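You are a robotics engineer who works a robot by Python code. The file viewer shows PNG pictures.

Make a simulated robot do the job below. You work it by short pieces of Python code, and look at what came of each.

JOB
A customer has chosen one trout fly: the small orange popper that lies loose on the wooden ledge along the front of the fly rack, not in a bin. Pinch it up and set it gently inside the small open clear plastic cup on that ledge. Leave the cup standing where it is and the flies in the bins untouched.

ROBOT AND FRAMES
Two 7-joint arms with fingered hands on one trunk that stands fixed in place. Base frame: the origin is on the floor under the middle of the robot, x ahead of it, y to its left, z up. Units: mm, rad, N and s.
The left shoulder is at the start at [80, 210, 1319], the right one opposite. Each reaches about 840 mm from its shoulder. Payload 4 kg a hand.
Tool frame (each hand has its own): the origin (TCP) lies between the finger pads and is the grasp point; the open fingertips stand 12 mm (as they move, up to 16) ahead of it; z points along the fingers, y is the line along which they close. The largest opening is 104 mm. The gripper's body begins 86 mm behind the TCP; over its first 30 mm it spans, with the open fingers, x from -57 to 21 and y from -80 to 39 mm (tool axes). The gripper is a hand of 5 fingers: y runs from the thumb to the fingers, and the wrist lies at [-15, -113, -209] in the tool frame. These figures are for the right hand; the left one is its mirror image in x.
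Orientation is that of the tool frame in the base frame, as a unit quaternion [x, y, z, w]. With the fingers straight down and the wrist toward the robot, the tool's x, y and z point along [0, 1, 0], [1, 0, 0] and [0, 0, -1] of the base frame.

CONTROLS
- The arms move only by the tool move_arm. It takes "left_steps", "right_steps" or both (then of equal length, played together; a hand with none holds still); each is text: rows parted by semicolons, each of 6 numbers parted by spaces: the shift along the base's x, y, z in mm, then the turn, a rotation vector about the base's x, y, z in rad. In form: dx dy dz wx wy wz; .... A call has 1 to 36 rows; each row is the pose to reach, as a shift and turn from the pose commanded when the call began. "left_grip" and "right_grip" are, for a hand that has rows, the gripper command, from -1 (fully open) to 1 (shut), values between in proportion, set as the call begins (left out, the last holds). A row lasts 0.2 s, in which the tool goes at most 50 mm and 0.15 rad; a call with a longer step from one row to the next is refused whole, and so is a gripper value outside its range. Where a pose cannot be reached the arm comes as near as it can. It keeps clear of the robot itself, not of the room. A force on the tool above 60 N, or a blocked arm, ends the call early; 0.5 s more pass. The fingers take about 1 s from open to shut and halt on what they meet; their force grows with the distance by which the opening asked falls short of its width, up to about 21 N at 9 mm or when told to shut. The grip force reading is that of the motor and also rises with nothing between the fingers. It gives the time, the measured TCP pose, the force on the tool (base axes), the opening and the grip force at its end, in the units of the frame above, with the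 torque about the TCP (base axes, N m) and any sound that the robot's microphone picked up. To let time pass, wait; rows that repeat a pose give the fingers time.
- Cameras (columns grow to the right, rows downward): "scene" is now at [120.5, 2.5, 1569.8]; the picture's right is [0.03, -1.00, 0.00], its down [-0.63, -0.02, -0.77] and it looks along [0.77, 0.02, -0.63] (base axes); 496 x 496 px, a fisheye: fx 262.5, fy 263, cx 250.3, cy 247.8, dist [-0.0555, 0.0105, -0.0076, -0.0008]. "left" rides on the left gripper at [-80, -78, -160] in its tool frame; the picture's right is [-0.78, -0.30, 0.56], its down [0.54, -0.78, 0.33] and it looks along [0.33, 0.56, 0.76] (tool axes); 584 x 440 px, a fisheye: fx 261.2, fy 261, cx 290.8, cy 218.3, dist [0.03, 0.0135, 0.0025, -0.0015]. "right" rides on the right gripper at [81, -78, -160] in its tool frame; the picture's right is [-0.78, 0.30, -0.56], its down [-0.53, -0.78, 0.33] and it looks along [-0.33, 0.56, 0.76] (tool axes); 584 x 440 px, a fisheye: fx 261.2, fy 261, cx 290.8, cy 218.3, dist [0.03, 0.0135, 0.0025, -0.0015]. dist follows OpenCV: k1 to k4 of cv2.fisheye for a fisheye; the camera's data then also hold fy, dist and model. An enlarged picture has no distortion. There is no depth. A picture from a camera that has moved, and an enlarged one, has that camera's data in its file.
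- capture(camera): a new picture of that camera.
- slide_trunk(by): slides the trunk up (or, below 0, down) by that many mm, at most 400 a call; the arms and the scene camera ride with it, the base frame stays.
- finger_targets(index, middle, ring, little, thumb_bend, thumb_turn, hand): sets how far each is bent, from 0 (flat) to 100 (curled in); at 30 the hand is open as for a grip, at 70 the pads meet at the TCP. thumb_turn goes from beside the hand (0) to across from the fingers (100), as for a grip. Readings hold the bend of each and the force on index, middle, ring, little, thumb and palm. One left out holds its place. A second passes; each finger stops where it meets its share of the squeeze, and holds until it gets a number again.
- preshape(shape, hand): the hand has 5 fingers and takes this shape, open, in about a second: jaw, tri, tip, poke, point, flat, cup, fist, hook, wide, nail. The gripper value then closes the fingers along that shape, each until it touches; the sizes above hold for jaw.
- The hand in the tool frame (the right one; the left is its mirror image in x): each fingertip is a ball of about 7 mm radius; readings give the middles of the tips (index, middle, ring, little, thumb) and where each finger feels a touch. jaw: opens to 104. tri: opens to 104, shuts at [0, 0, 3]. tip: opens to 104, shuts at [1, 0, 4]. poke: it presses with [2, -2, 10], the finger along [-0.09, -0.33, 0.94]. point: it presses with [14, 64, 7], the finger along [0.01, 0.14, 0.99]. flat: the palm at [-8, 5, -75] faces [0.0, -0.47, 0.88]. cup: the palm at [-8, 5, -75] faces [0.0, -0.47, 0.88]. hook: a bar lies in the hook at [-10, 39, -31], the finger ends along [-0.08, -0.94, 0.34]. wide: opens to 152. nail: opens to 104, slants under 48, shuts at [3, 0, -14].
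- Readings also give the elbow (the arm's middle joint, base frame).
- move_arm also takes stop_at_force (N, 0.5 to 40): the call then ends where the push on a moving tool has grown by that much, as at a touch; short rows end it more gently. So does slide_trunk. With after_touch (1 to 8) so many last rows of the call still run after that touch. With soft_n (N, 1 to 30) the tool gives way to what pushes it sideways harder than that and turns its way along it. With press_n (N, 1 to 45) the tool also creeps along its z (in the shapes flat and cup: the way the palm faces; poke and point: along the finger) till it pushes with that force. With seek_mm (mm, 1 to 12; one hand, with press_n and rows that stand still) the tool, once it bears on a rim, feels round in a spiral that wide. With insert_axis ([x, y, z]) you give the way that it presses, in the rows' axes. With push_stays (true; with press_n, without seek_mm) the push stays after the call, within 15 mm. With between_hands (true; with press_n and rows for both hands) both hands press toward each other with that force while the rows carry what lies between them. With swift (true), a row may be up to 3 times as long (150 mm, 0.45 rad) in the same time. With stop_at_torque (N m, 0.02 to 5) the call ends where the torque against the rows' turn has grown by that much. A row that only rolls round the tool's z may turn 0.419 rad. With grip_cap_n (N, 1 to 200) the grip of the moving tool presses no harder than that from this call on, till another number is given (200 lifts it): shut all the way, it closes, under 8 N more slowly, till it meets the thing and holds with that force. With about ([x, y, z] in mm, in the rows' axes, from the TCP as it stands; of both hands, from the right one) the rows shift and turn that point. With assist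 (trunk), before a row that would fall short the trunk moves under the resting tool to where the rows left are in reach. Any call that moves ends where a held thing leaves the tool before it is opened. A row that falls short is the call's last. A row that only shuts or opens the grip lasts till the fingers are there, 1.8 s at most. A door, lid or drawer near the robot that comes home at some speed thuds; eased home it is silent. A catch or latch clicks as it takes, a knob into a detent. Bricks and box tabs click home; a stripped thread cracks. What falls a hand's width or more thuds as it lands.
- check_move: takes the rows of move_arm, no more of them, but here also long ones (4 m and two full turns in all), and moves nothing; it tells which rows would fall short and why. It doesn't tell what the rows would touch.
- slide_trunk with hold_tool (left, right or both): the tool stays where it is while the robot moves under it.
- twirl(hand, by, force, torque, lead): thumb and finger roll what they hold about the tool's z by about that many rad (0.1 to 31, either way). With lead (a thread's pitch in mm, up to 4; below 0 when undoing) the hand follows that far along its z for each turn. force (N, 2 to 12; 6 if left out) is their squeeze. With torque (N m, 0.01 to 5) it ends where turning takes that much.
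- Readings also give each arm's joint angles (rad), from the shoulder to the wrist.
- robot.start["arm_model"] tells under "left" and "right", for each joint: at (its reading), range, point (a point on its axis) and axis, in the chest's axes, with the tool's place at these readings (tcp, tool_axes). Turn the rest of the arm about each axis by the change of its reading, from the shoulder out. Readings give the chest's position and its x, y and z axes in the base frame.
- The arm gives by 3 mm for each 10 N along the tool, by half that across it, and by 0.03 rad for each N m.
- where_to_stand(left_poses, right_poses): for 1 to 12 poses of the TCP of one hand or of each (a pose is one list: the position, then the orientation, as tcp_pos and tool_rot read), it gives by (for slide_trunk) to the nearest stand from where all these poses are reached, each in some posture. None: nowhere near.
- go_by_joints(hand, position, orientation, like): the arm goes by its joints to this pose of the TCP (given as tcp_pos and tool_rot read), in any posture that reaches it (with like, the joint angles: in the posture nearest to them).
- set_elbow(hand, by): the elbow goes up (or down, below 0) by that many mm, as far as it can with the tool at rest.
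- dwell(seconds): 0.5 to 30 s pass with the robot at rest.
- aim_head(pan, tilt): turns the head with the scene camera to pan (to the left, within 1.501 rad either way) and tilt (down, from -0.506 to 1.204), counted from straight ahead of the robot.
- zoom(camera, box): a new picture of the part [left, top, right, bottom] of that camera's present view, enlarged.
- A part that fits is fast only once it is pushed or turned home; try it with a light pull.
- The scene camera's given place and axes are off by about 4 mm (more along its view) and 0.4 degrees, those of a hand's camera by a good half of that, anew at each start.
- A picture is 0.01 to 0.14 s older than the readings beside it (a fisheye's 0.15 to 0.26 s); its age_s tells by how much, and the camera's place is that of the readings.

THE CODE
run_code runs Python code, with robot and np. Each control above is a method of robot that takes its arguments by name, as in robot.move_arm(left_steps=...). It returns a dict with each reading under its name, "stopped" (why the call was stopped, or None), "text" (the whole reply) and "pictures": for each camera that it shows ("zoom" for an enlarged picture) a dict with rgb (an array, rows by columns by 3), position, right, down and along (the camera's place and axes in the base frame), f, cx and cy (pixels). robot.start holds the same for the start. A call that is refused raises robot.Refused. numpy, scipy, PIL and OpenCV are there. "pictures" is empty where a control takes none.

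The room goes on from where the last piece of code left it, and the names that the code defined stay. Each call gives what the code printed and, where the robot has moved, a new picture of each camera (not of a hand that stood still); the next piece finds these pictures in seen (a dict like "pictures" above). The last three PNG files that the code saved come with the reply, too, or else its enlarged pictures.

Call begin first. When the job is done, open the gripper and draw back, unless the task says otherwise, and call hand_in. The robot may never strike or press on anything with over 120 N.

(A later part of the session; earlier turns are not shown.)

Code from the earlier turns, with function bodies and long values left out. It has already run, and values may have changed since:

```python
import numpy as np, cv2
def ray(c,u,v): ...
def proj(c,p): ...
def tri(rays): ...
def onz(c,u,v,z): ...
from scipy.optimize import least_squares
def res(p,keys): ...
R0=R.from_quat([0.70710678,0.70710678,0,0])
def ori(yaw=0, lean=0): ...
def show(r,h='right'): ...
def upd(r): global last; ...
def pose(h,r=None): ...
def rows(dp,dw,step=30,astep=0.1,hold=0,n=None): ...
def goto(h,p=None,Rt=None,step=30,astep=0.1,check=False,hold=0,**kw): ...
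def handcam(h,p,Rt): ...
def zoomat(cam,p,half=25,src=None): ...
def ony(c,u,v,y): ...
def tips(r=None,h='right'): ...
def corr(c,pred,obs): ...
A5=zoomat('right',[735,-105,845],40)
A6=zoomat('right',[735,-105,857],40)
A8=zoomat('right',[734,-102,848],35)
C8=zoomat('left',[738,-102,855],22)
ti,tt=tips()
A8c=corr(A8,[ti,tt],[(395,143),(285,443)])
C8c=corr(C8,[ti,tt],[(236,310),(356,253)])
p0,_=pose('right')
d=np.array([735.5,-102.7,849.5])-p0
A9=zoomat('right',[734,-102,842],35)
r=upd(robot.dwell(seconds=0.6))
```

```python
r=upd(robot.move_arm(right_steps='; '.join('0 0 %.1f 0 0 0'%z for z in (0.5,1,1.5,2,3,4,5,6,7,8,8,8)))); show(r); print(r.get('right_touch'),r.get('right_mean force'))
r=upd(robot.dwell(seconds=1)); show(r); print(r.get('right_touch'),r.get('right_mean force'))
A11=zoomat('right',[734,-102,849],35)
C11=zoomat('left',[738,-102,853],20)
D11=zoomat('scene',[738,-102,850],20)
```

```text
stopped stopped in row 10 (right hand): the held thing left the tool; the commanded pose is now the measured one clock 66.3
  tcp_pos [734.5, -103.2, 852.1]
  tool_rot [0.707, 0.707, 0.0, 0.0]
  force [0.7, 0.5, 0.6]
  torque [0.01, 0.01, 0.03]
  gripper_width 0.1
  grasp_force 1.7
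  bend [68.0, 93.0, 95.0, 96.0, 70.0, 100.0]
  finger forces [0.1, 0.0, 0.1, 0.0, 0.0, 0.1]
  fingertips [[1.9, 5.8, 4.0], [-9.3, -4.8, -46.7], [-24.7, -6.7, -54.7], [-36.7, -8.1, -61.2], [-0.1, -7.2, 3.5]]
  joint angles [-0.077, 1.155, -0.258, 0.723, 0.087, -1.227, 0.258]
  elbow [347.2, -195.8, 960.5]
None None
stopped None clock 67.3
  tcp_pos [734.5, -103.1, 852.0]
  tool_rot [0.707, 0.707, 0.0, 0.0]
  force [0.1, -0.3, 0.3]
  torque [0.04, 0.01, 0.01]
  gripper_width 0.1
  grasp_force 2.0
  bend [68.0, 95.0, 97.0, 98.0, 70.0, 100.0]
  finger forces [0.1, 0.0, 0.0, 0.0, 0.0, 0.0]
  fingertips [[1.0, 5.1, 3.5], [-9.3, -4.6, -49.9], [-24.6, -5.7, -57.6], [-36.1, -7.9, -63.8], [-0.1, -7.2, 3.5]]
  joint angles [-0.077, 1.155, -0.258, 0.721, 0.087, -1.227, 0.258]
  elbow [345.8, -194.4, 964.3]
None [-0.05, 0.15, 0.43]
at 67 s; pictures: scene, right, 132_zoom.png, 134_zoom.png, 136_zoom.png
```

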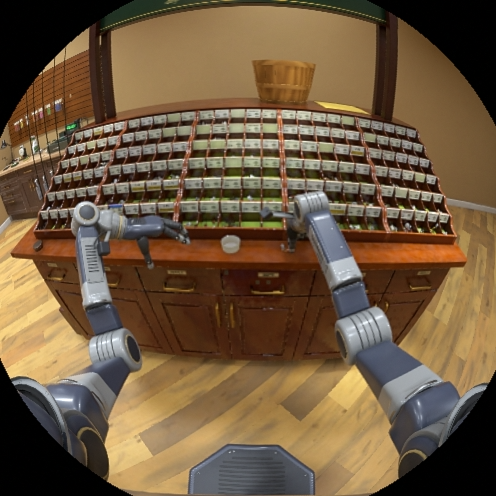

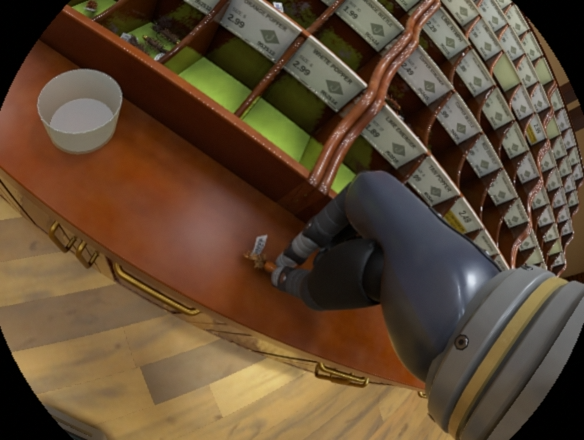

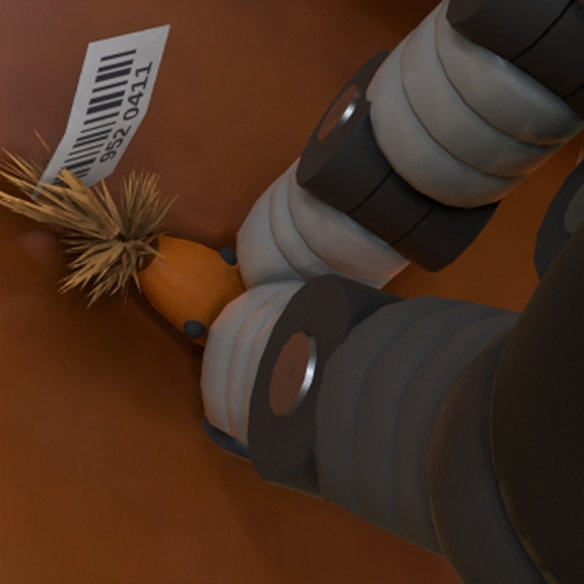

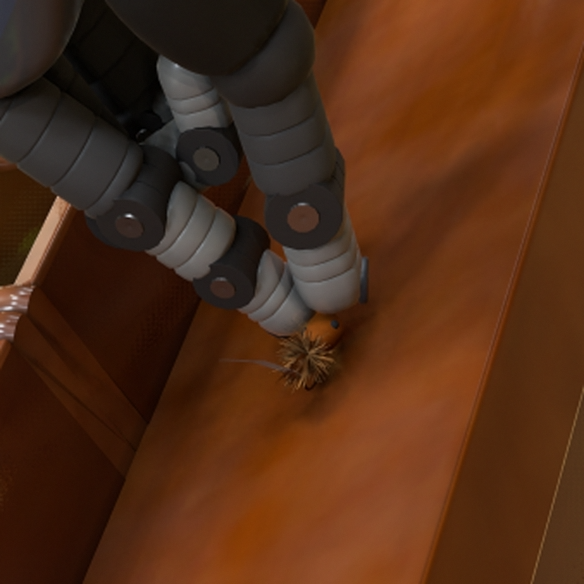

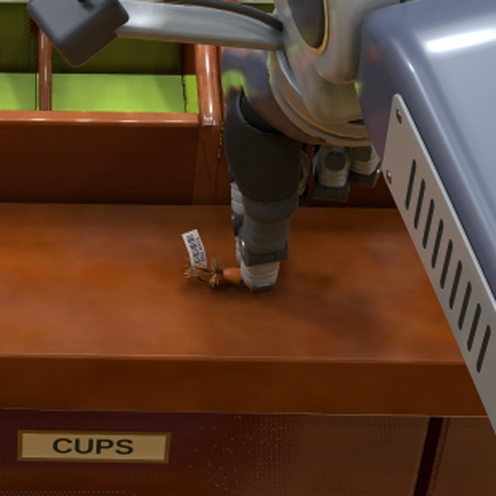

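```python
r=upd(robot.move_arm(right_steps='0 0 3 0 0 0; 0 0 6 0 0 0; 0 0 8 0 0 0; 0 0 8 0 0 0'))
r=upd(robot.move_arm(right_steps='0 0 0 0 0 0; 0 0 0 0 0 0',right_grip=0.68))
r=upd(robot.dwell(seconds=0.8))
r=goto('right',[734.5,-97,858],ori(),step=3,stop_at_force=2,hold=2)
r=upd(robot.dwell(seconds=0.8)); show(r)
A12=zoomat('right',[734,-98,848],35)
C12=zoomat('left',[738,-98,855],22)
ti,tt=tips(); print(proj(A12,ti),proj(A12,tt),proj(C12,ti),proj(C12,tt))
```

```text
stopped None clock 72.1
  tcp_pos [733.4, -95.9, 859.4]
  tool_rot [0.707, 0.707, 0.0, 0.0]
  force [0.2, 0.1, 0.2]
  torque [0.01, 0.0, -0.02]
  gripper_width 16.7
  grasp_force 0.1
  bend [63.0, 93.0, 95.0, 96.0, 63.0, 100.0]
  finger forces [0.0, 0.1, 0.0, 0.0, 0.0, 0.0]
  fingertips [[-0.5, 15.1, 4.1], [-8.7, -2.4, -47.5], [-25.5, -7.4, -55.5], [-35.6, -7.9, -62.4], [0.2, -16.2, 3.1]]
  joint angles [-0.089, 1.168, -0.258, 0.726, 0.082, -1.244, 0.271]
  elbow [348.5, -189.9, 965.2]
[364.77670706 133.17053552] [259.46900869 424.10635671] [245.60834059 321.4325309 ] [356.36697624 265.66184865]
at 72 s; pictures: scene, right, 144_zoom.png, 146_zoom.png
```

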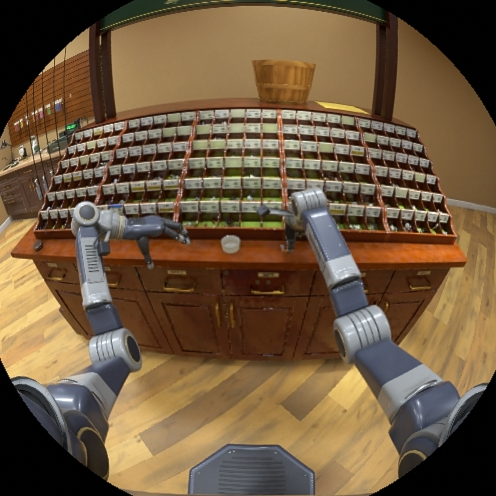

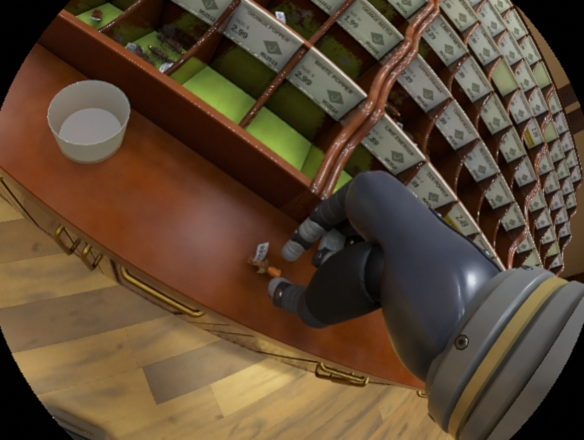

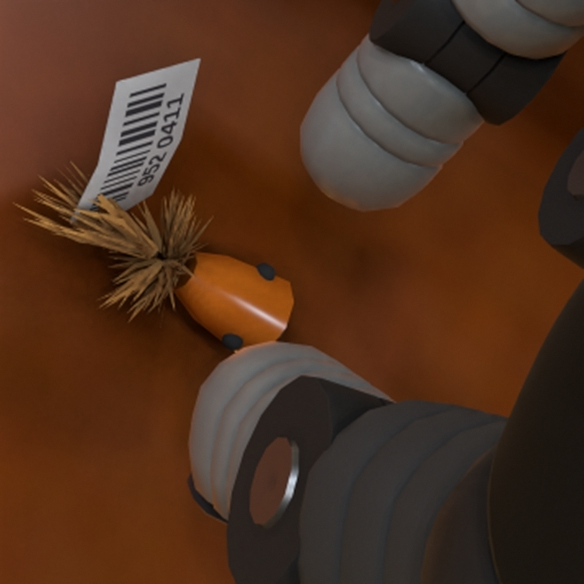

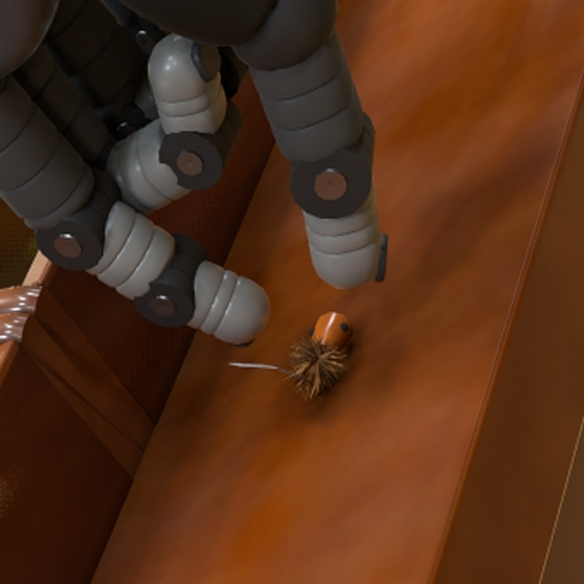

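```python
def shifted(c,d=(6.4,21.9),f0=None):
    c=dict(c); k=c['f']/A8['f']; c['cx']+=d[0]*k; c['cy']+=d[1]*k; return c
A12c=shifted(A12)
for n,c,pts in (('A9',shifted(A9),[(219,265),(313,313),(60,198)]),('A12',A12c,[(182,276),(272,320),(30,210)])):
    for z in (839,):
        print(n,z,[onz(c,u,v,z).round(1) for u,v in pts])
```

```text
A9 839 [array([734.5, -93.7, 839. ]), array([ 735.2, -104.7,  839. ]), array([732.1, -76.7, 839. ])]
A12 839 [array([734.7, -89.2, 839. ]), array([ 735.5, -100.1,  839. ]), array([732.6, -72. , 839. ])]
at 72 s; pictures: none, as the robot has not moved
```

```python
def intool(c,pts,zt,r):
    p,Rr=pose('right',r); out=[]
    for u,v in pts:
        o,d=ray(c,u,v); o=Rr.inv().apply(o-p); d=Rr.inv().apply(d)
        out.append((o+d*(zt-o[2])/d[2]).round(1))
    return out
r9={'right_tcp_pos':[735.9,-102.4,846.9],'right_tool_rot':[0.707,0.707,0.001,0]}
print('A9 tips',intool(shifted(A9),[(355,143)],4.4,r9),intool(shifted(A9),[(243,443)],3,r9))
print('A9 fly',intool(shifted(A9),[(219,265),(313,313)],8,r9))
print('cam in tool A9',R0.inv().apply(A9['position']-np.array(r9['right_tcp_pos'])),'A12',R0.inv().apply(A12['position']-pose('right')[0]))
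p0,_=pose('right')
d=np.array([735.3,-95.0,850])-p0
r=upd(robot.move_arm(right_steps=rows(d,[0,0,0],n=6,hold=2),stop_at_force=2))
r=upd(robot.move_arm(right_steps='; '.join(['0 0 0 0 0 0']*6),press_n=1.2))
r=upd(robot.dwell(seconds=0.6)); show(r); print(r.get('right_touch'),r.get('right_mean force'))
A13=zoomat('right',[734,-95,842],35)
C13=zoomat('left',[738,-95,850],20)
```

```text
A9 tips [array([ 1.3, 15.5,  4.4])] [array([  2.4, -17.2,   3. ])]
A9 fly [array([ 8.6, -1.4,  8. ]), array([-2.4, -0.7,  8. ])]
cam in tool A9 [  81.   -78.2 -159.3] A12 [  80.2  -76.7 -159.8]
stopped None clock 75.9
  tcp_pos [735.8, -94.3, 847.8]
  tool_rot [0.707, 0.707, 0.0, 0.0]
  force [-0.7, 0.0, 0.8]
  torque [0.02, -0.03, 0.02]
  gripper_width 19.3
  grasp_force 0.0
  bend [64.0, 93.0, 95.0, 96.0, 63.0, 100.0]
  finger forces [0.7, 0.1, 0.1, 0.1, 0.1, 0.0]
  fingertips [[1.5, 14.8, 3.8], [-8.7, -2.4, -47.5], [-25.5, -7.4, -55.5], [-35.6, -7.9, -62.4], [0.2, -16.2, 3.1]]
  joint angles [-0.093, 1.157, -0.26, 0.702, 0.079, -1.211, 0.274]
  elbow [345.4, -191.6, 959.5]
[[3.2, 17.5, 12.5], None, None, None, None] [-0.18, -0.21, 0.88]
at 76 s; pictures: scene, right, 152_zoom.png, 154_zoom.png
```

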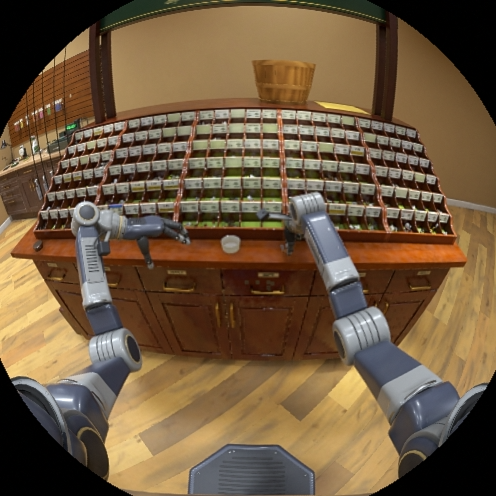

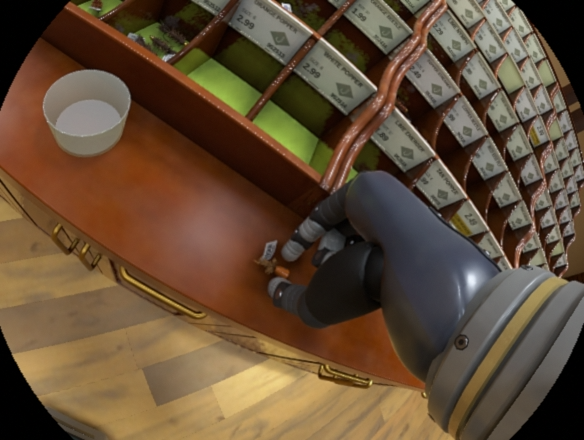

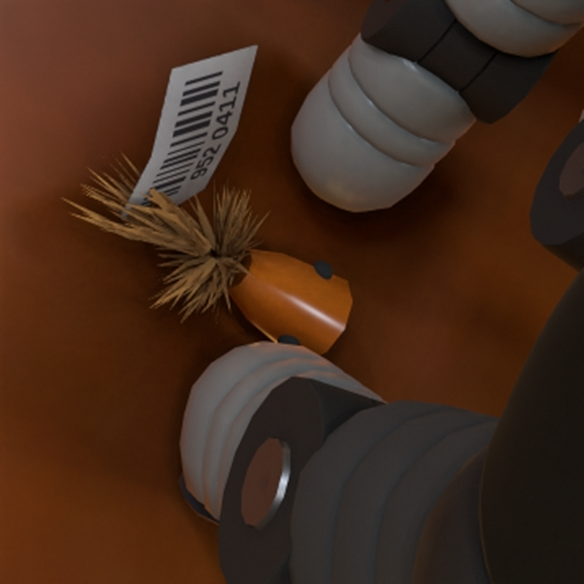

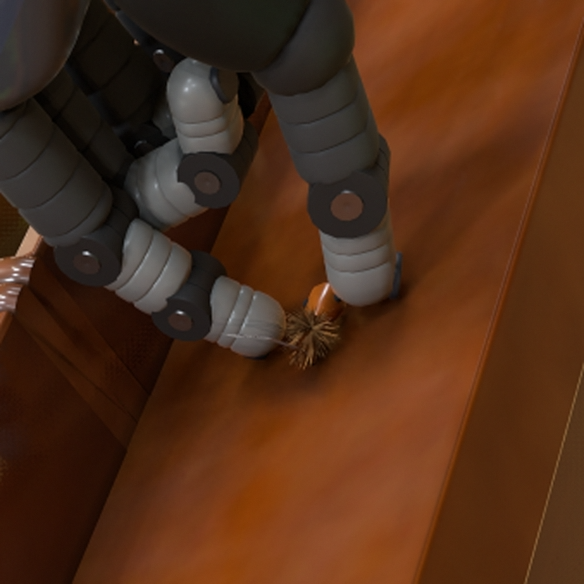

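```python
r=upd(robot.move_arm(right_steps='; '.join(['0 0 0 0 0 0']*12),right_grip=1,grip_cap_n=1.8,press_n=2.5)); show(r); print(r.get('right_touch'),r.get('right_mean force'))
for i in range(3):
    r=upd(robot.dwell(seconds=0.5)); print(r['right_fingertips'][0],r['right_fingertips'][4],r.get('right_touch'),r['right_finger forces'],r.get('right_mean force'))
A14=zoomat('right',[734,-95,842],35)
C14=zoomat('left',[738,-95,850],20)
```

```text
stopped None clock 78.9
  tcp_pos [735.8, -95.3, 848.7]
  tool_rot [0.707, 0.707, 0.0, 0.0]
  force [0.1, -0.6, 1.9]
  torque [0.0, 0.01, -0.01]
  gripper_width 0.1
  grasp_force 1.5
  bend [66.0, 95.0, 97.0, 98.0, 69.0, 100.0]
  finger forces [3.5, 0.1, 0.0, 0.0, 3.6, 0.0]
  fingertips [[1.2, 6.4, 4.9], [-8.7, -3.1, -50.6], [-24.8, -6.4, -57.9], [-36.6, -8.3, -63.5], [-0.3, -11.8, 4.4]]
  joint angles [-0.091, 1.159, -0.258, 0.7, 0.08, -1.213, 0.272]
  elbow [347.1, -190.6, 963.3]
[[2.6, 0.8, 6.3], None, None, None, [2.8, -7.2, 7.3]] [1.02, -0.49, 2.87]
[1.2, 6.4, 4.9] [-0.3, -11.8, 4.4] [[2.3, 1.1, 5.8], None, None, None, [2.3, -7.2, 7.1]] [3.4, 0.1, 0.1, 0.0, 3.7, 0.0] [0.08, -0.13, 2.41]
[1.2, 6.4, 4.9] [-0.3, -11.8, 4.4] [[2.5, 1.0, 6.0], None, None, None, [1.7, -7.1, 6.9]] [3.5, 0.0, 0.1, 0.1, 3.7, 0.0] [-0.21, 0.01, 2.31]
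[1.2, 6.4, 4.9] [-0.3, -11.8, 4.4] [[2.8, 1.2, 5.6], None, None, None, [1.7, -8.2, 6.8]] [3.6, 0.0, 0.0, 0.0, 3.8, 0.1] [-0.2, 0.17, 2.34]
at 80 s; pictures: scene, right, 161_zoom.png, 163_zoom.png
```

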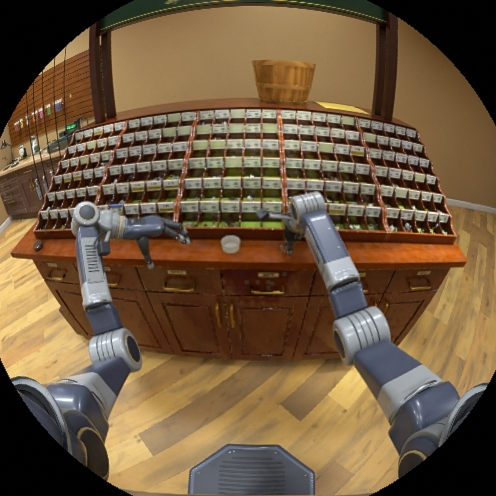

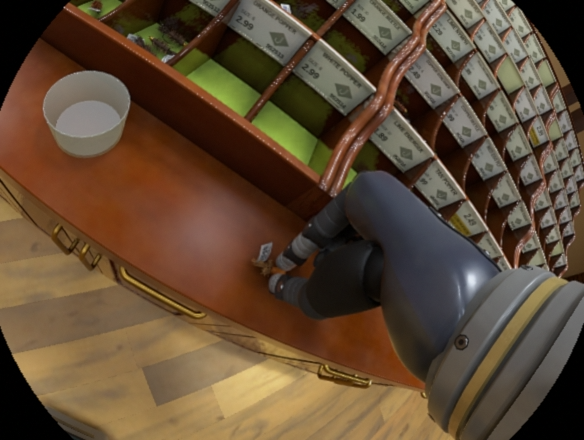

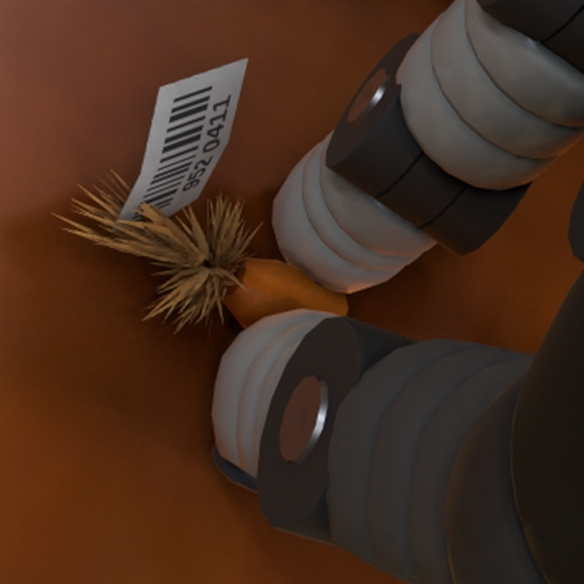

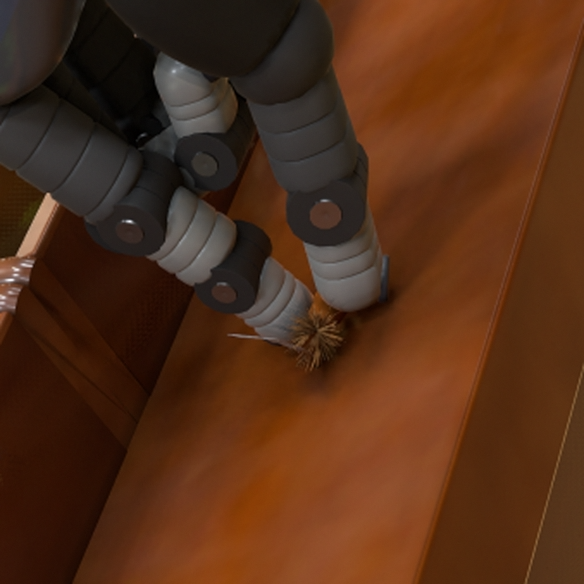

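```python
def tinfo(n=3):
    T=[];K=[]
    for i in range(n):
        r=upd(robot.dwell(seconds=0.5)); t=r.get('right_touch')
        if t and t[0] is not None and t[4] is not None: T.append([t[0],t[4]])
        else: print('touch',t)
    print('tcp',r['right_tcp_pos'],'w',r['right_gripper_width'],'tips',r['right_fingertips'][0],r['right_fingertips'][4],'ff',r['right_finger forces'],'F',r.get('right_mean force'))
    if T:
        m=np.mean(T,axis=0); print('contacts',m.round(1).tolist(),'normals',(m-np.array([r['right_fingertips'][0],r['right_fingertips'][4]])).round(1).tolist())
r=upd(robot.move_arm(right_steps='0 0 0 0 0 0; 0 0 0.7 0 0 0; 0 0 0.7 0 0 0; 0 0 0.7 0 0 0',right_grip=0.68))
r=upd(robot.move_arm(right_steps='0 0 0.8 0 0 0; -1 2 0.8 0 0 0; -1.5 3.5 0.8 0 0 0; -1.5 3.5 0.8 0 0 0; -1.5 3.5 0.8 0 0 0'))
r=upd(robot.move_arm(right_steps='; '.join(['0 0 0 0 0 0']*6),press_n=1.2))
tinfo(1)
A15=zoomat('right',[734,-92,842],35)
r=upd(robot.move_arm(right_steps='; '.join(['0 0 0 0 0 0']*12),right_grip=1,grip_cap_n=1.8,press_n=2.5))
tinfo()
A16=zoomat('right',[734,-92,842],35)
C16=zoomat('left',[738,-92,850],20)
```

```text
tcp [735.0, -92.3, 847.5] w 17.8 tips [0.3, 15.0, 4.6] [-0.5, -15.4, 3.3] ff [0.8, 0.0, 0.0, 0.1, 0.9, 0.0] F [-0.28, 0.83, 1.34]
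contacts [[2.5, 17.0, 12.2], [2.7, -20.0, 12.3]] normals [[2.2, 2.0, 7.6], [3.2, -4.6, 9.0]]
tcp [732.6, -92.9, 847.3] w 2.1 tips [1.0, 6.8, 4.6] [0.0, -12.0, 3.4] ff [4.1, 0.0, 0.0, 0.0, 1.8, 0.1] F [0.82, 0.27, 2.05]
contacts [[3.1, 6.0, 9.0], [2.1, -6.1, 4.9]] normals [[2.1, -0.8, 4.4], [2.1, 5.9, 1.5]]
at 90 s; pictures: scene, right, 170_zoom.png, 176_zoom.png, 178_zoom.png
```

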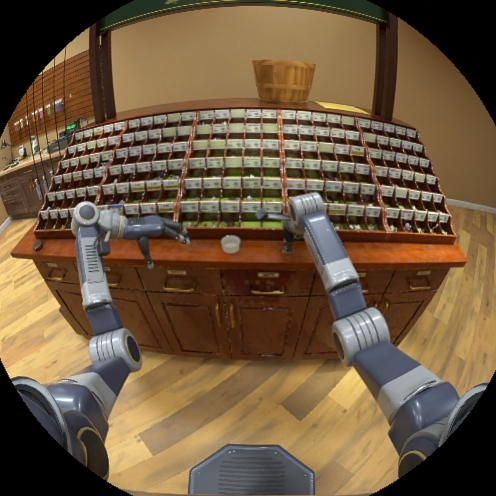

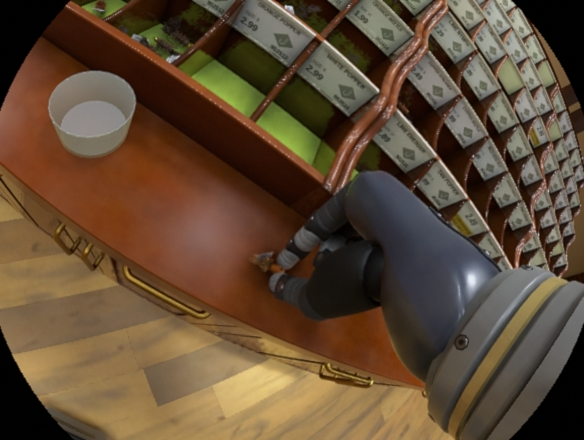

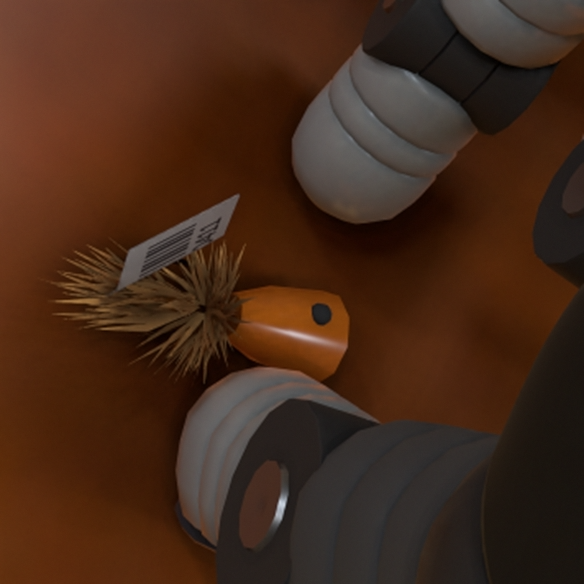

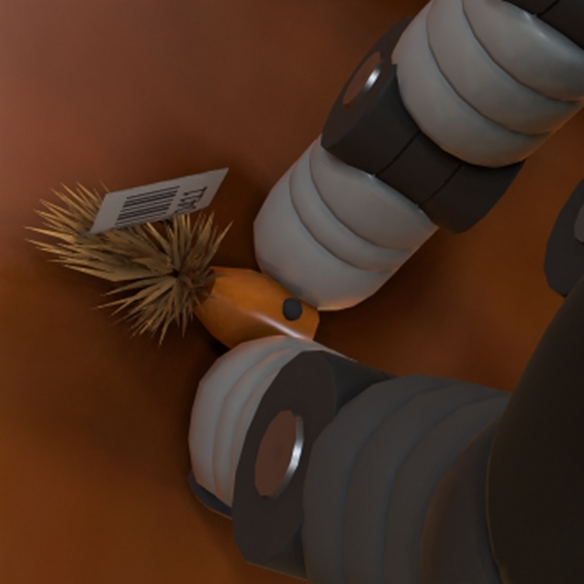

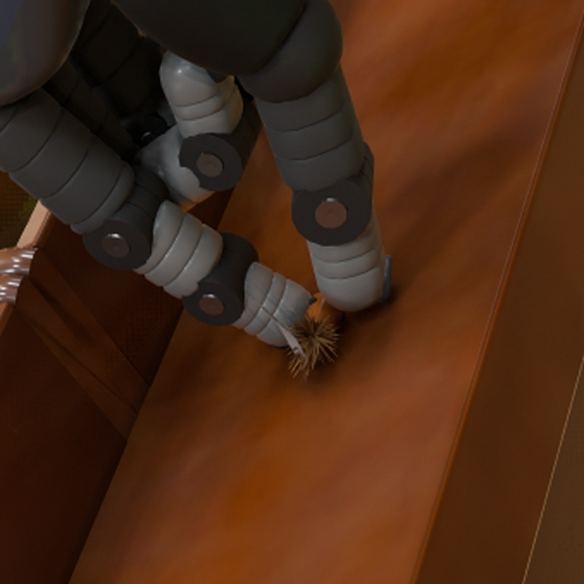

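```python
r=upd(robot.move_arm(right_steps='0 0 0 0 0 0; 0 0 0.7 0 0 0; 0 0 0.7 0 0 0; 0 0 0.7 0 0 0',right_grip=0.6))
r=upd(robot.dwell(seconds=0.8))
A17=zoomat('right',[734,-90,842],35)
r=upd(robot.move_arm(right_steps=rows([0,-6,35],[0,0,0],n=8,hold=2),stop_at_force=3))
r=upd(robot.dwell(seconds=0.8)); show(r)
A18=zoomat('right',[734,-84,845],22)
C18=zoomat('left',[738,-86,850],14)
D18=zoomat('scene',[738,-86,850],12)
```

```text
stopped None clock 95.9
  tcp_pos [734.3, -100.3, 882.3]
  tool_rot [0.707, 0.707, 0.0, 0.0]
  force [-0.4, -0.3, 0.3]
  torque [0.03, -0.01, 0.0]
  gripper_width 21.5
  grasp_force 0.0
  bend [62.0, 93.0, 95.0, 96.0, 62.0, 100.0]
  finger forces [0.0, 0.0, 0.0, 0.1, 0.1, 0.0]
  fingertips [[0.0, 17.5, 4.0], [-8.7, -2.8, -47.0], [-25.1, -7.4, -54.6], [-36.3, -8.2, -61.9], [0.1, -18.1, 2.6]]
  joint angles [-0.087, 1.208, -0.25, 0.728, 0.086, -1.286, 0.258]
  elbow [353.6, -190.7, 975.7]
at 96 s; pictures: scene, right, 187_zoom.png, 189_zoom.png, 191_zoom.png
```

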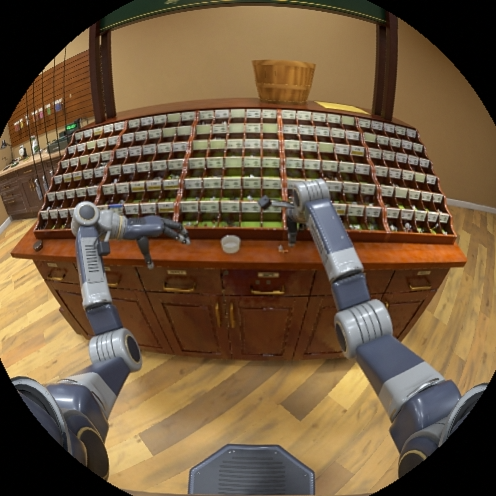

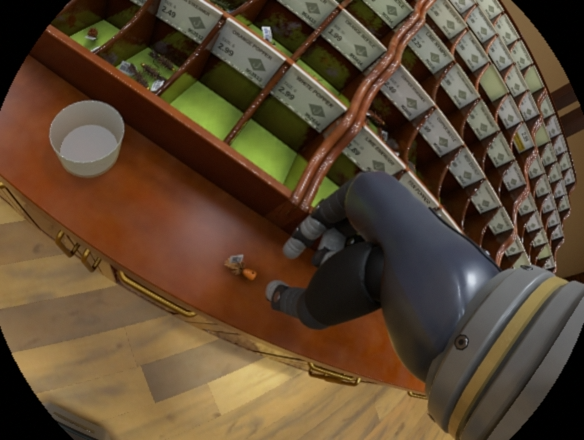

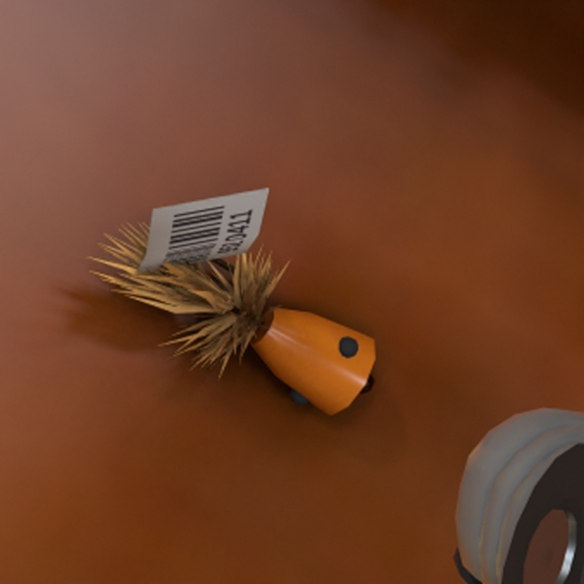

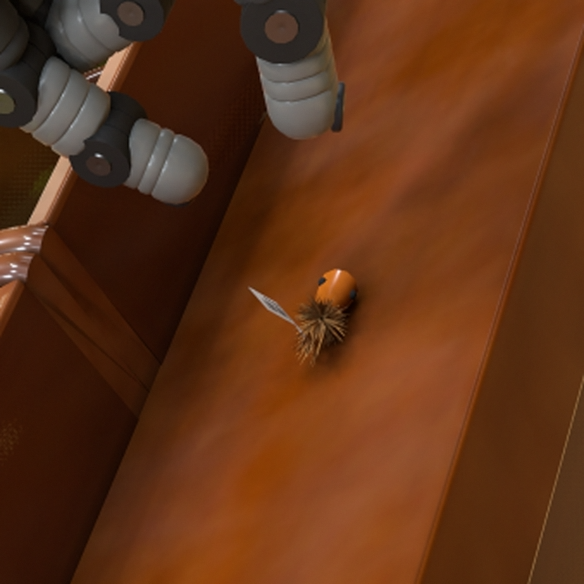

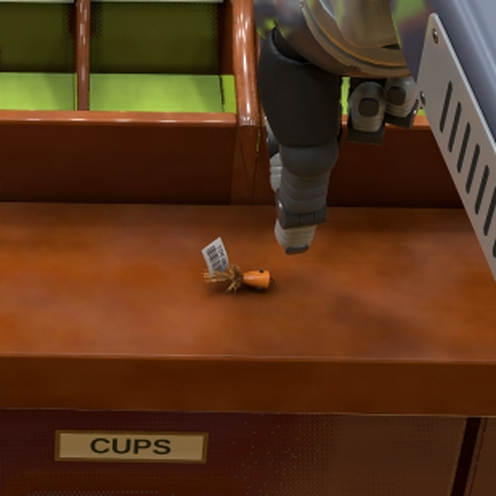

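```python
A18c=shifted(A18)
for z in (839,841):
    print(z,[onz(A18c,u,v,z).round(1) for u,v in [(261,329),(357,378),(100,258)]])
C18c=corr(C18,list(tips()),[(172,168),(301,103)])
print('body',tri([ray(A18c,315,357),ray(C18c,337,289)]))
print('eye',tri([ray(A18c,348,347),ray(C18c,322,281)]))
print('tag top',tri([ray(A18c,268,188),ray(C18c,249,287)]))
D18c=corr(D18,[tips()[1]],[(295,233)])
print('neck scene',tri([ray(A18c,261,329),ray(D18c,243,279)]),'eye',tri([ray(A18c,348,347),ray(C18c,322,281),ray(D18c,262,271)]))
print('tag',tri([ray(A18c,268,188),ray(D18c,220,237)]),tri([ray(A18c,153,208),ray(D18c,202,249)]))
```

```text
839 [array([731.9, -82.6, 839. ]), array([732.3, -93.9, 839. ]), array([730.3, -64.9, 839. ])]
841 [array([731.1, -82. , 841. ]), array([731.5, -93.2, 841. ]), array([729.5, -64.5, 841. ])]
shift [-11.3  -6.6]
body (array([730.01822871, -88.703507  , 841.28967162]), [np.float64(1.293290793200834), np.float64(1.2932907932007913)])
eye (array([732.20997103, -90.33852694, 843.7858349 ]), [np.float64(0.6652504730205582), np.float64(0.6652504730206981)])
tag top (array([735.39440339, -71.50967617, 859.80803221]), [np.float64(0.7631380409425417), np.float64(0.7631380409426041)])
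shift [1.8 8.4]
neck scene (array([730.96002248, -82.45003043, 842.09153037]), [np.float64(0.7992647432869284), np.float64(0.799264743286842)]) eye (array([732.54557442, -90.65049547, 844.32072955]), [np.float64(0.7515582286270561), np.float64(1.0996386936523792), np.float64(1.264648099426168)])
tag (array([735.78840862, -71.58999346, 861.04923023]), [np.float64(0.7140870232641648), np.float64(0.7140870232641366)]) (array([729.32457054, -63.49878041, 859.54942067]), [np.float64(0.9313042994866523), np.float64(0.9313042994866544)])
at 96 s; pictures: none, as the robot has not moved
```

```python
r=goto('right',[732,-83.5,875],ori(),step=6,stop_at_force=2,hold=2)
r=upd(robot.dwell(seconds=0.6))
r=goto('right',[732,-83.5,850],ori(),step=3,stop_at_force=2,hold=2)
r=upd(robot.move_arm(right_steps='; '.join(['0 0 0 0 0 0']*6),press_n=1.2))
tinfo(1)
A19=zoomat('right',[732,-83,842],35)
C19=zoomat('left',[736,-83,850],20)
D19=zoomat('scene',[732,-83,850],12)
```

```text
tcp [732.6, -83.5, 847.6] w 21.3 tips [0.0, 17.5, 4.0] [0.4, -18.6, 3.0] ff [0.3, 0.0, 0.0, 0.0, 1.2, 0.1] F [0.01, 0.43, 1.46]
contacts [[2.7, 19.1, 12.0], [4.3, -21.5, 12.5]] normals [[2.7, 1.6, 8.0], [3.9, -2.9, 9.5]]
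at 102 s; pictures: scene, right, 199_zoom.png, 201_zoom.png, 203_zoom.png
```

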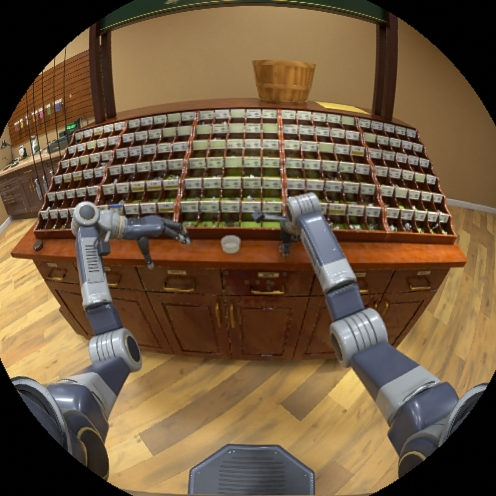

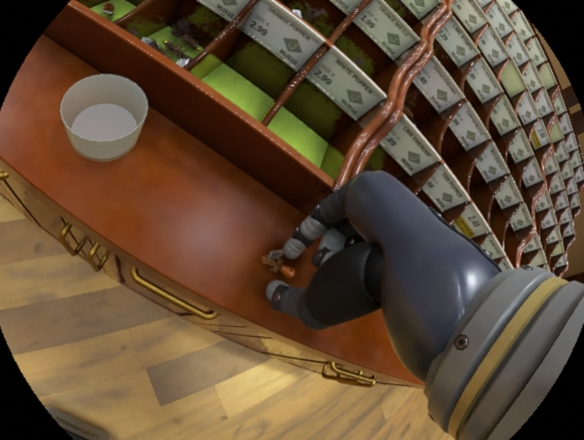

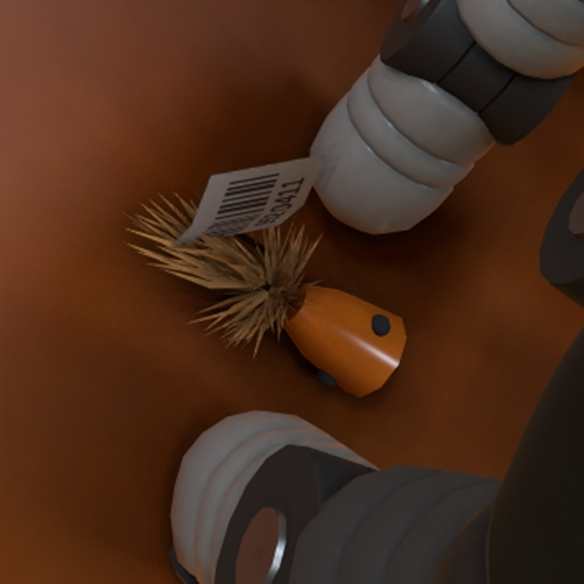

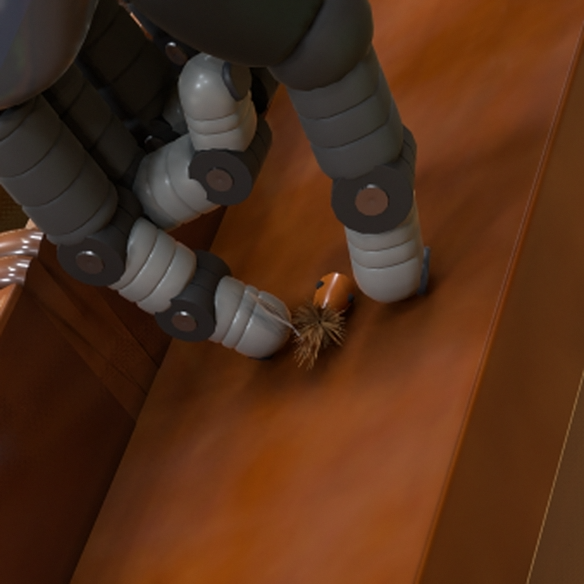

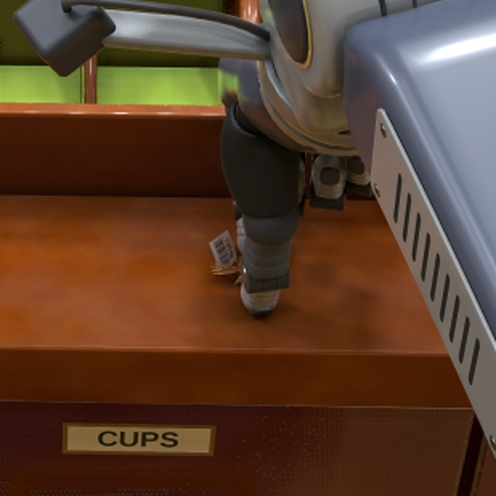

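```python
r=upd(robot.move_arm(right_steps='; '.join(['0 0 0 0 0 0']*14),right_grip=1,grip_cap_n=1.8,press_n=2))
tinfo()
A20=zoomat('right',[732,-83,842],35)
C20=zoomat('left',[736,-83,850],20)
```

```text
tcp [732.4, -83.4, 847.9] w 6.9 tips [0.9, 10.6, 4.4] [-0.5, -12.4, 3.4] ff [3.0, 0.0, 0.0, 0.1, 1.7, 0.0] F [0.38, -0.84, 1.83]
contacts [[2.9, 8.4, 8.9], [1.0, -5.8, 4.1]] normals [[2.0, -2.2, 4.5], [1.5, 6.6, 0.7]]
at 107 s; pictures: scene, right, 210_zoom.png, 212_zoom.png
```

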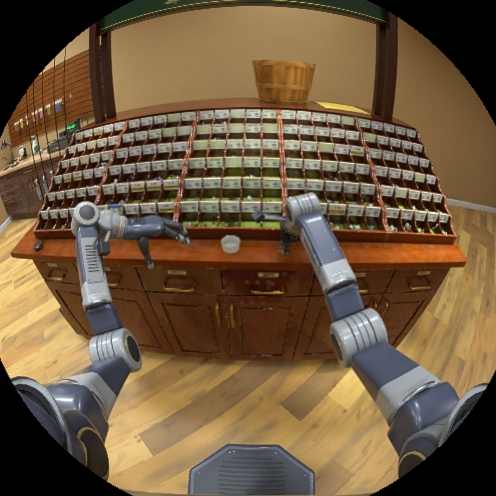

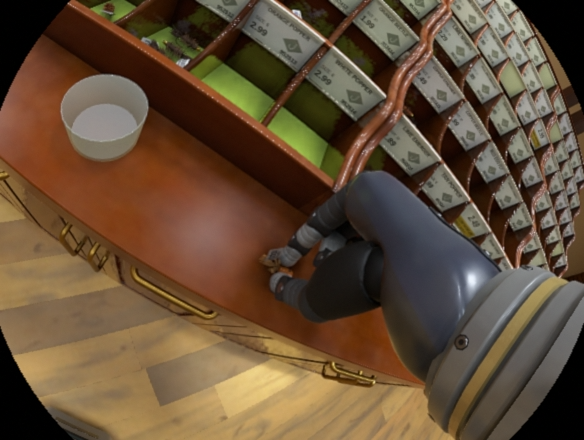

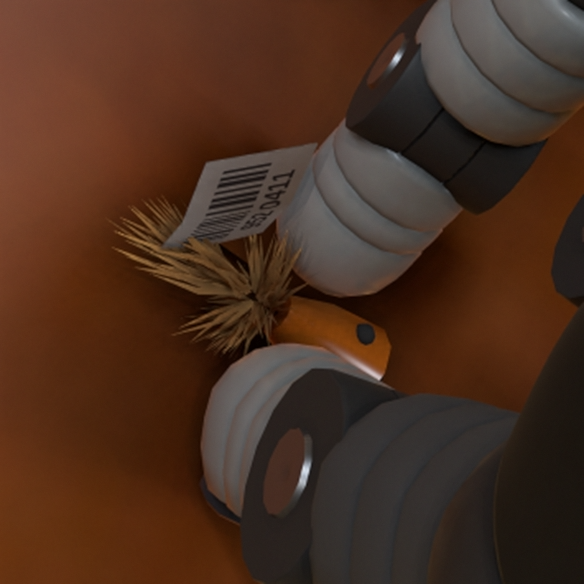

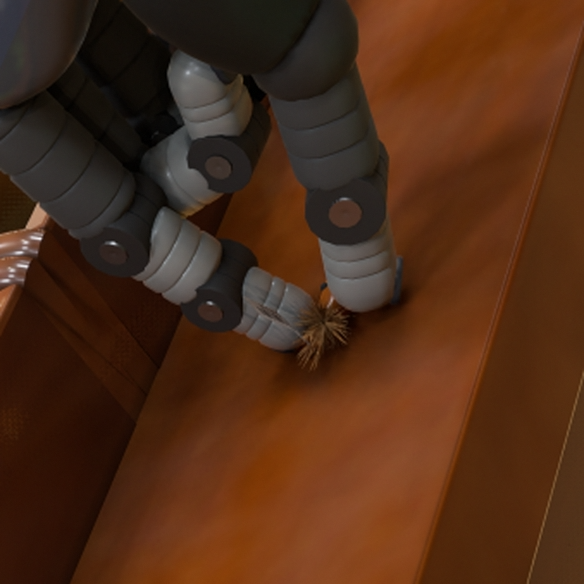

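```python
r=upd(robot.move_arm(right_steps='; '.join('0 0 %.1f 0 0 0'%z for z in (0.5,1,1.5,2,3,4,5,6,7,8,8,8)))); print(r['stopped'])
tinfo(4)
A21=zoomat('right',[732,-83,850],35)
C21=zoomat('left',[736,-83,853],20)
D21=zoomat('scene',[732,-83,850],12)
```

```text
None
tcp [730.3, -83.2, 853.0] w 6.8 tips [0.9, 10.6, 4.4] [-0.5, -12.4, 3.4] ff [1.4, 0.0, 0.0, 0.1, 1.5, 0.0] F [-0.35, -0.29, 0.32]
contacts [[2.1, 4.2, 6.2], [1.5, -5.8, 4.3]] normals [[1.2, -6.4, 1.8], [2.0, 6.6, 0.9]]
at 111 s; pictures: scene, right, 220_zoom.png, 222_zoom.png, 224_zoom.png
```

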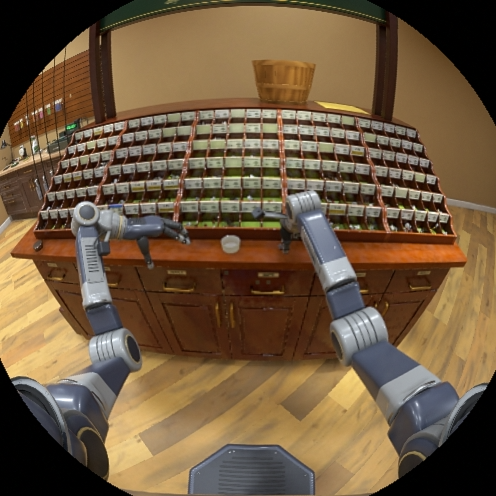

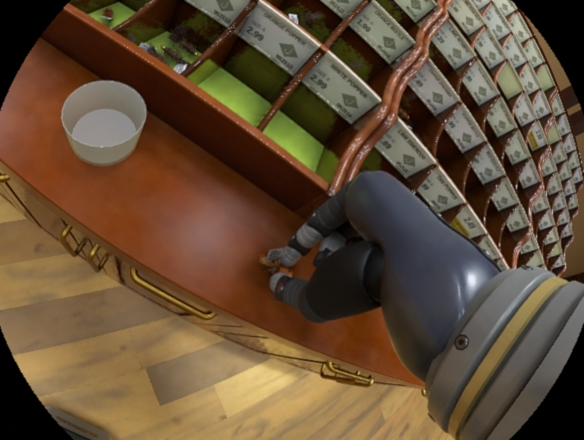

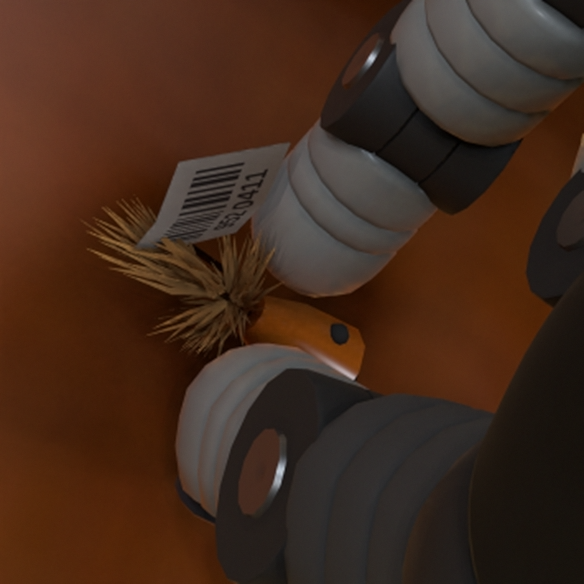

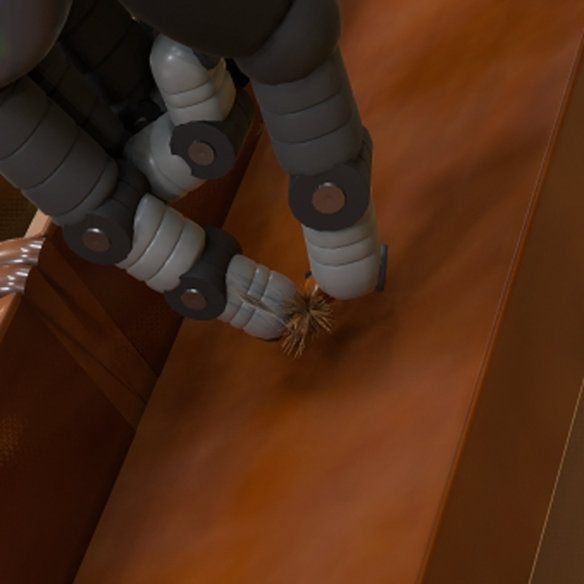

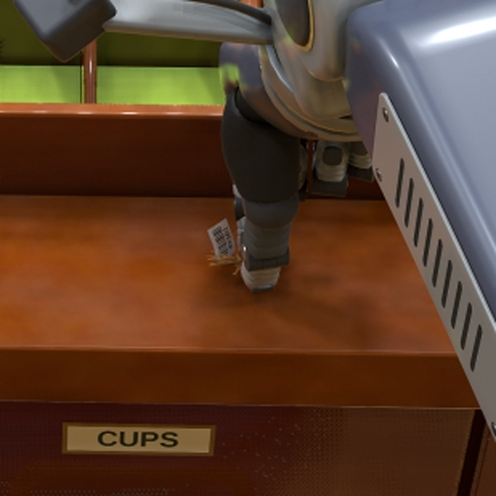

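```python
r=upd(robot.dwell(seconds=8)); tinfo(3)
A22=zoomat('right',[732,-83,850],35)
K1=zoomat('right',[743,81,855],55)
K2=zoomat('scene',[743,81,855],18)
for yaw,lean in ((20,0),(25,5),(25,8),(25,10),(25,12),(20,12),(15,15)):
    t=goto('right',[745,81,865],ori(yaw,lean),check=True); print(yaw,lean,t.split('right fingertips')[0][:420])
```

```text
tcp [730.3, -83.2, 852.9] w 6.8 tips [0.9, 10.6, 4.4] [-0.5, -12.4, 3.4] ff [1.4, 0.0, 0.0, 0.1, 1.5, 0.0] F [-0.16, 0.02, -0.01]
contacts [[1.7, 4.0, 6.1], [1.5, -5.9, 4.2]] normals [[0.8, -6.6, 1.7], [2.0, 6.5, 0.8]]
20 0 right hand would fall short: row 6 (row 6: joint 4 at its end (1 is at the shoulder); short by 24.0 mm and 0.052 rad; no clear posture reaches the last pose from here; it does with the tool turned by [0.471, -0.227, 0.0] rad about the base axes; with assist the robot looks for a place from which the rows are in reach)

25 5 every row is in reach

25 8 every row is in reach

25 10 every row is in reach

25 12 every row is in reach

20 12 every row is in reach

15 15 every row is in reach
at 121 s; pictures: scene, 231_zoom.png, 233_zoom.png, 235_zoom.png
```

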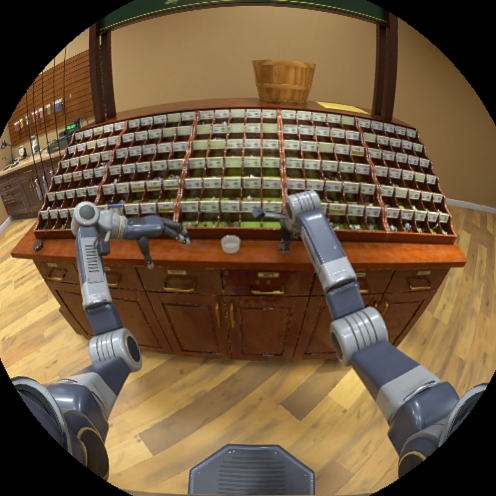

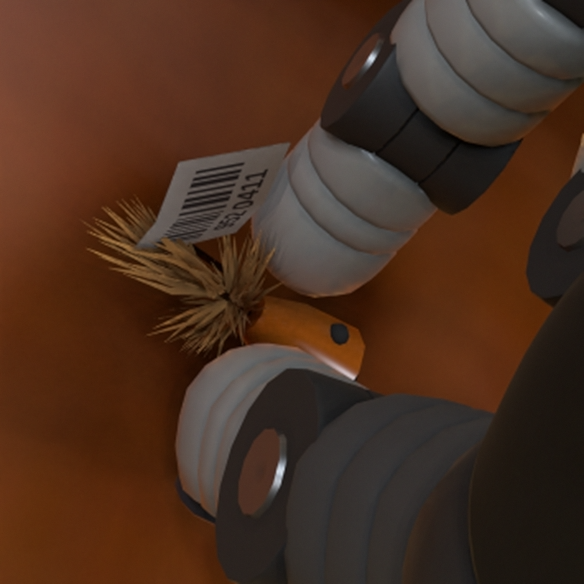

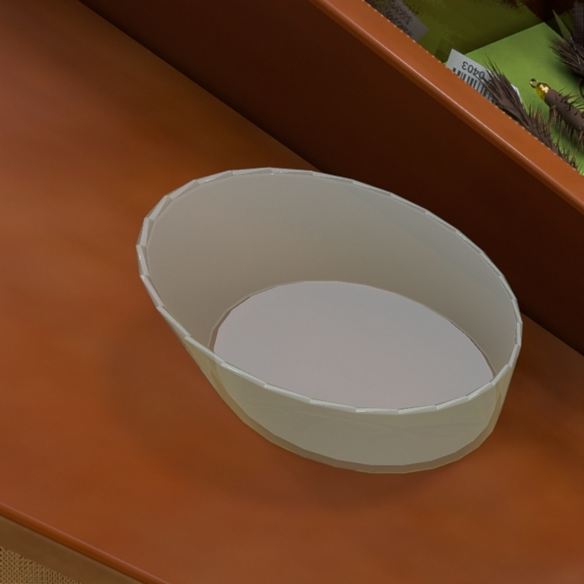

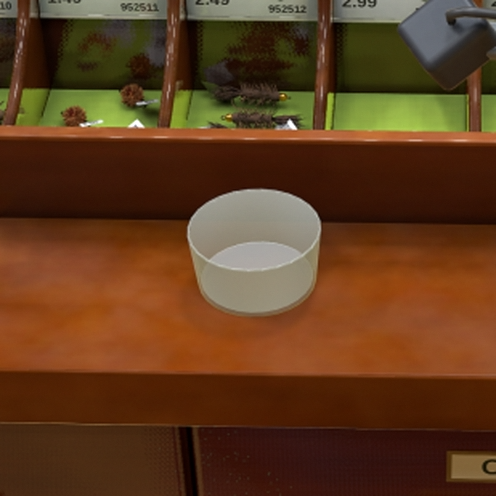

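```python
def fitcup(views,zb=835,x0=(745,81,864,28.5,25)):
    def res(p):
        out=[]
        for c,rimp,basep in views:
            for u,v in rimp:
                q=onz(c,u,v,p[2]); out.append(np.hypot(*(q[:2]-p[:2]))-p[3])
            for u,v in basep:
                q=onz(c,u,v,zb); out.append(np.hypot(*(q[:2]-p[:2]))-p[4])
        return out
    s=least_squares(res,x0); return s.x.round(1),np.std(s.fun).round(2)
V1=(K1,[(139,247),(146,218),(167,196),(200,180),(268,170),(315,173),(365,185),(412,205),(460,235),(495,270),(519,322),(512,362),(490,385),(440,407),(398,412),(357,410),(310,401),(265,384),(222,362),(188,336),(160,305),(143,275)],[(235,410),(275,444),(330,465),(385,473),(440,465),(480,445)])
V2=(K2,[(188,232),(195,211),(220,195),(255,189),(290,195),(314,211),(321,232),(312,252),(285,267),(252,271),(220,266),(196,251)],[(202,293),(222,310),(255,317),(288,310),(310,292)])
print(fitcup([V1]),fitcup([V2]),fitcup([V1,V2]))
# finger outline in the tool frame while holding
p0,Rr=pose('right'); ti,tt=tips()
C21c=corr(C21,[ti,tt],[(263,310),(343,266)])
for n,(u,v),dy in [('itip',(263,310),0),('iDIP',(193,298),8),('iDIPout',(172,315),8),('iPIP',(95,239),9),('iPIPout',(68,255),9),('ttip',(343,266),0),('tnail',(384,290),0),('tIP',(328,197),9),('tIPout',(366,197),9),('tMCP',(295,30),0),('tMCPout',(341,30),0)]:
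    q=ony(C21c,u,v,p0[1]+dy); print(n,(q-p0).round(1))
```

```text
(array([747.5,  84.6, 863.9,  28.8,  25.9]), np.float64(0.19)) (array([743.8,  79.2, 863. ,  28.7,  25. ]), np.float64(0.48)) (array([746. ,  82.6, 863.6,  28.9,  25.3]), np.float64(2.46))
shift [-15.  -12.6]
itip [10.7  0.  -4.9]
iDIP [17.7  8.   9. ]
iDIPout [24.9  8.   7.5]
iPIP [27.6  9.  32.1]
iPIPout [35.9  9.  31.6]
ttip [-12.1   0.   -3.2]
tnail [-16.7   0.  -12.5]
tIP [-24.2   9.   17.2]
tIPout [-31.3   9.   13.6]
tMCP [-34.    0.   47.7]
tMCPout [-42.1   0.   43.3]
at 121 s; pictures: none, as the robot has not moved
```

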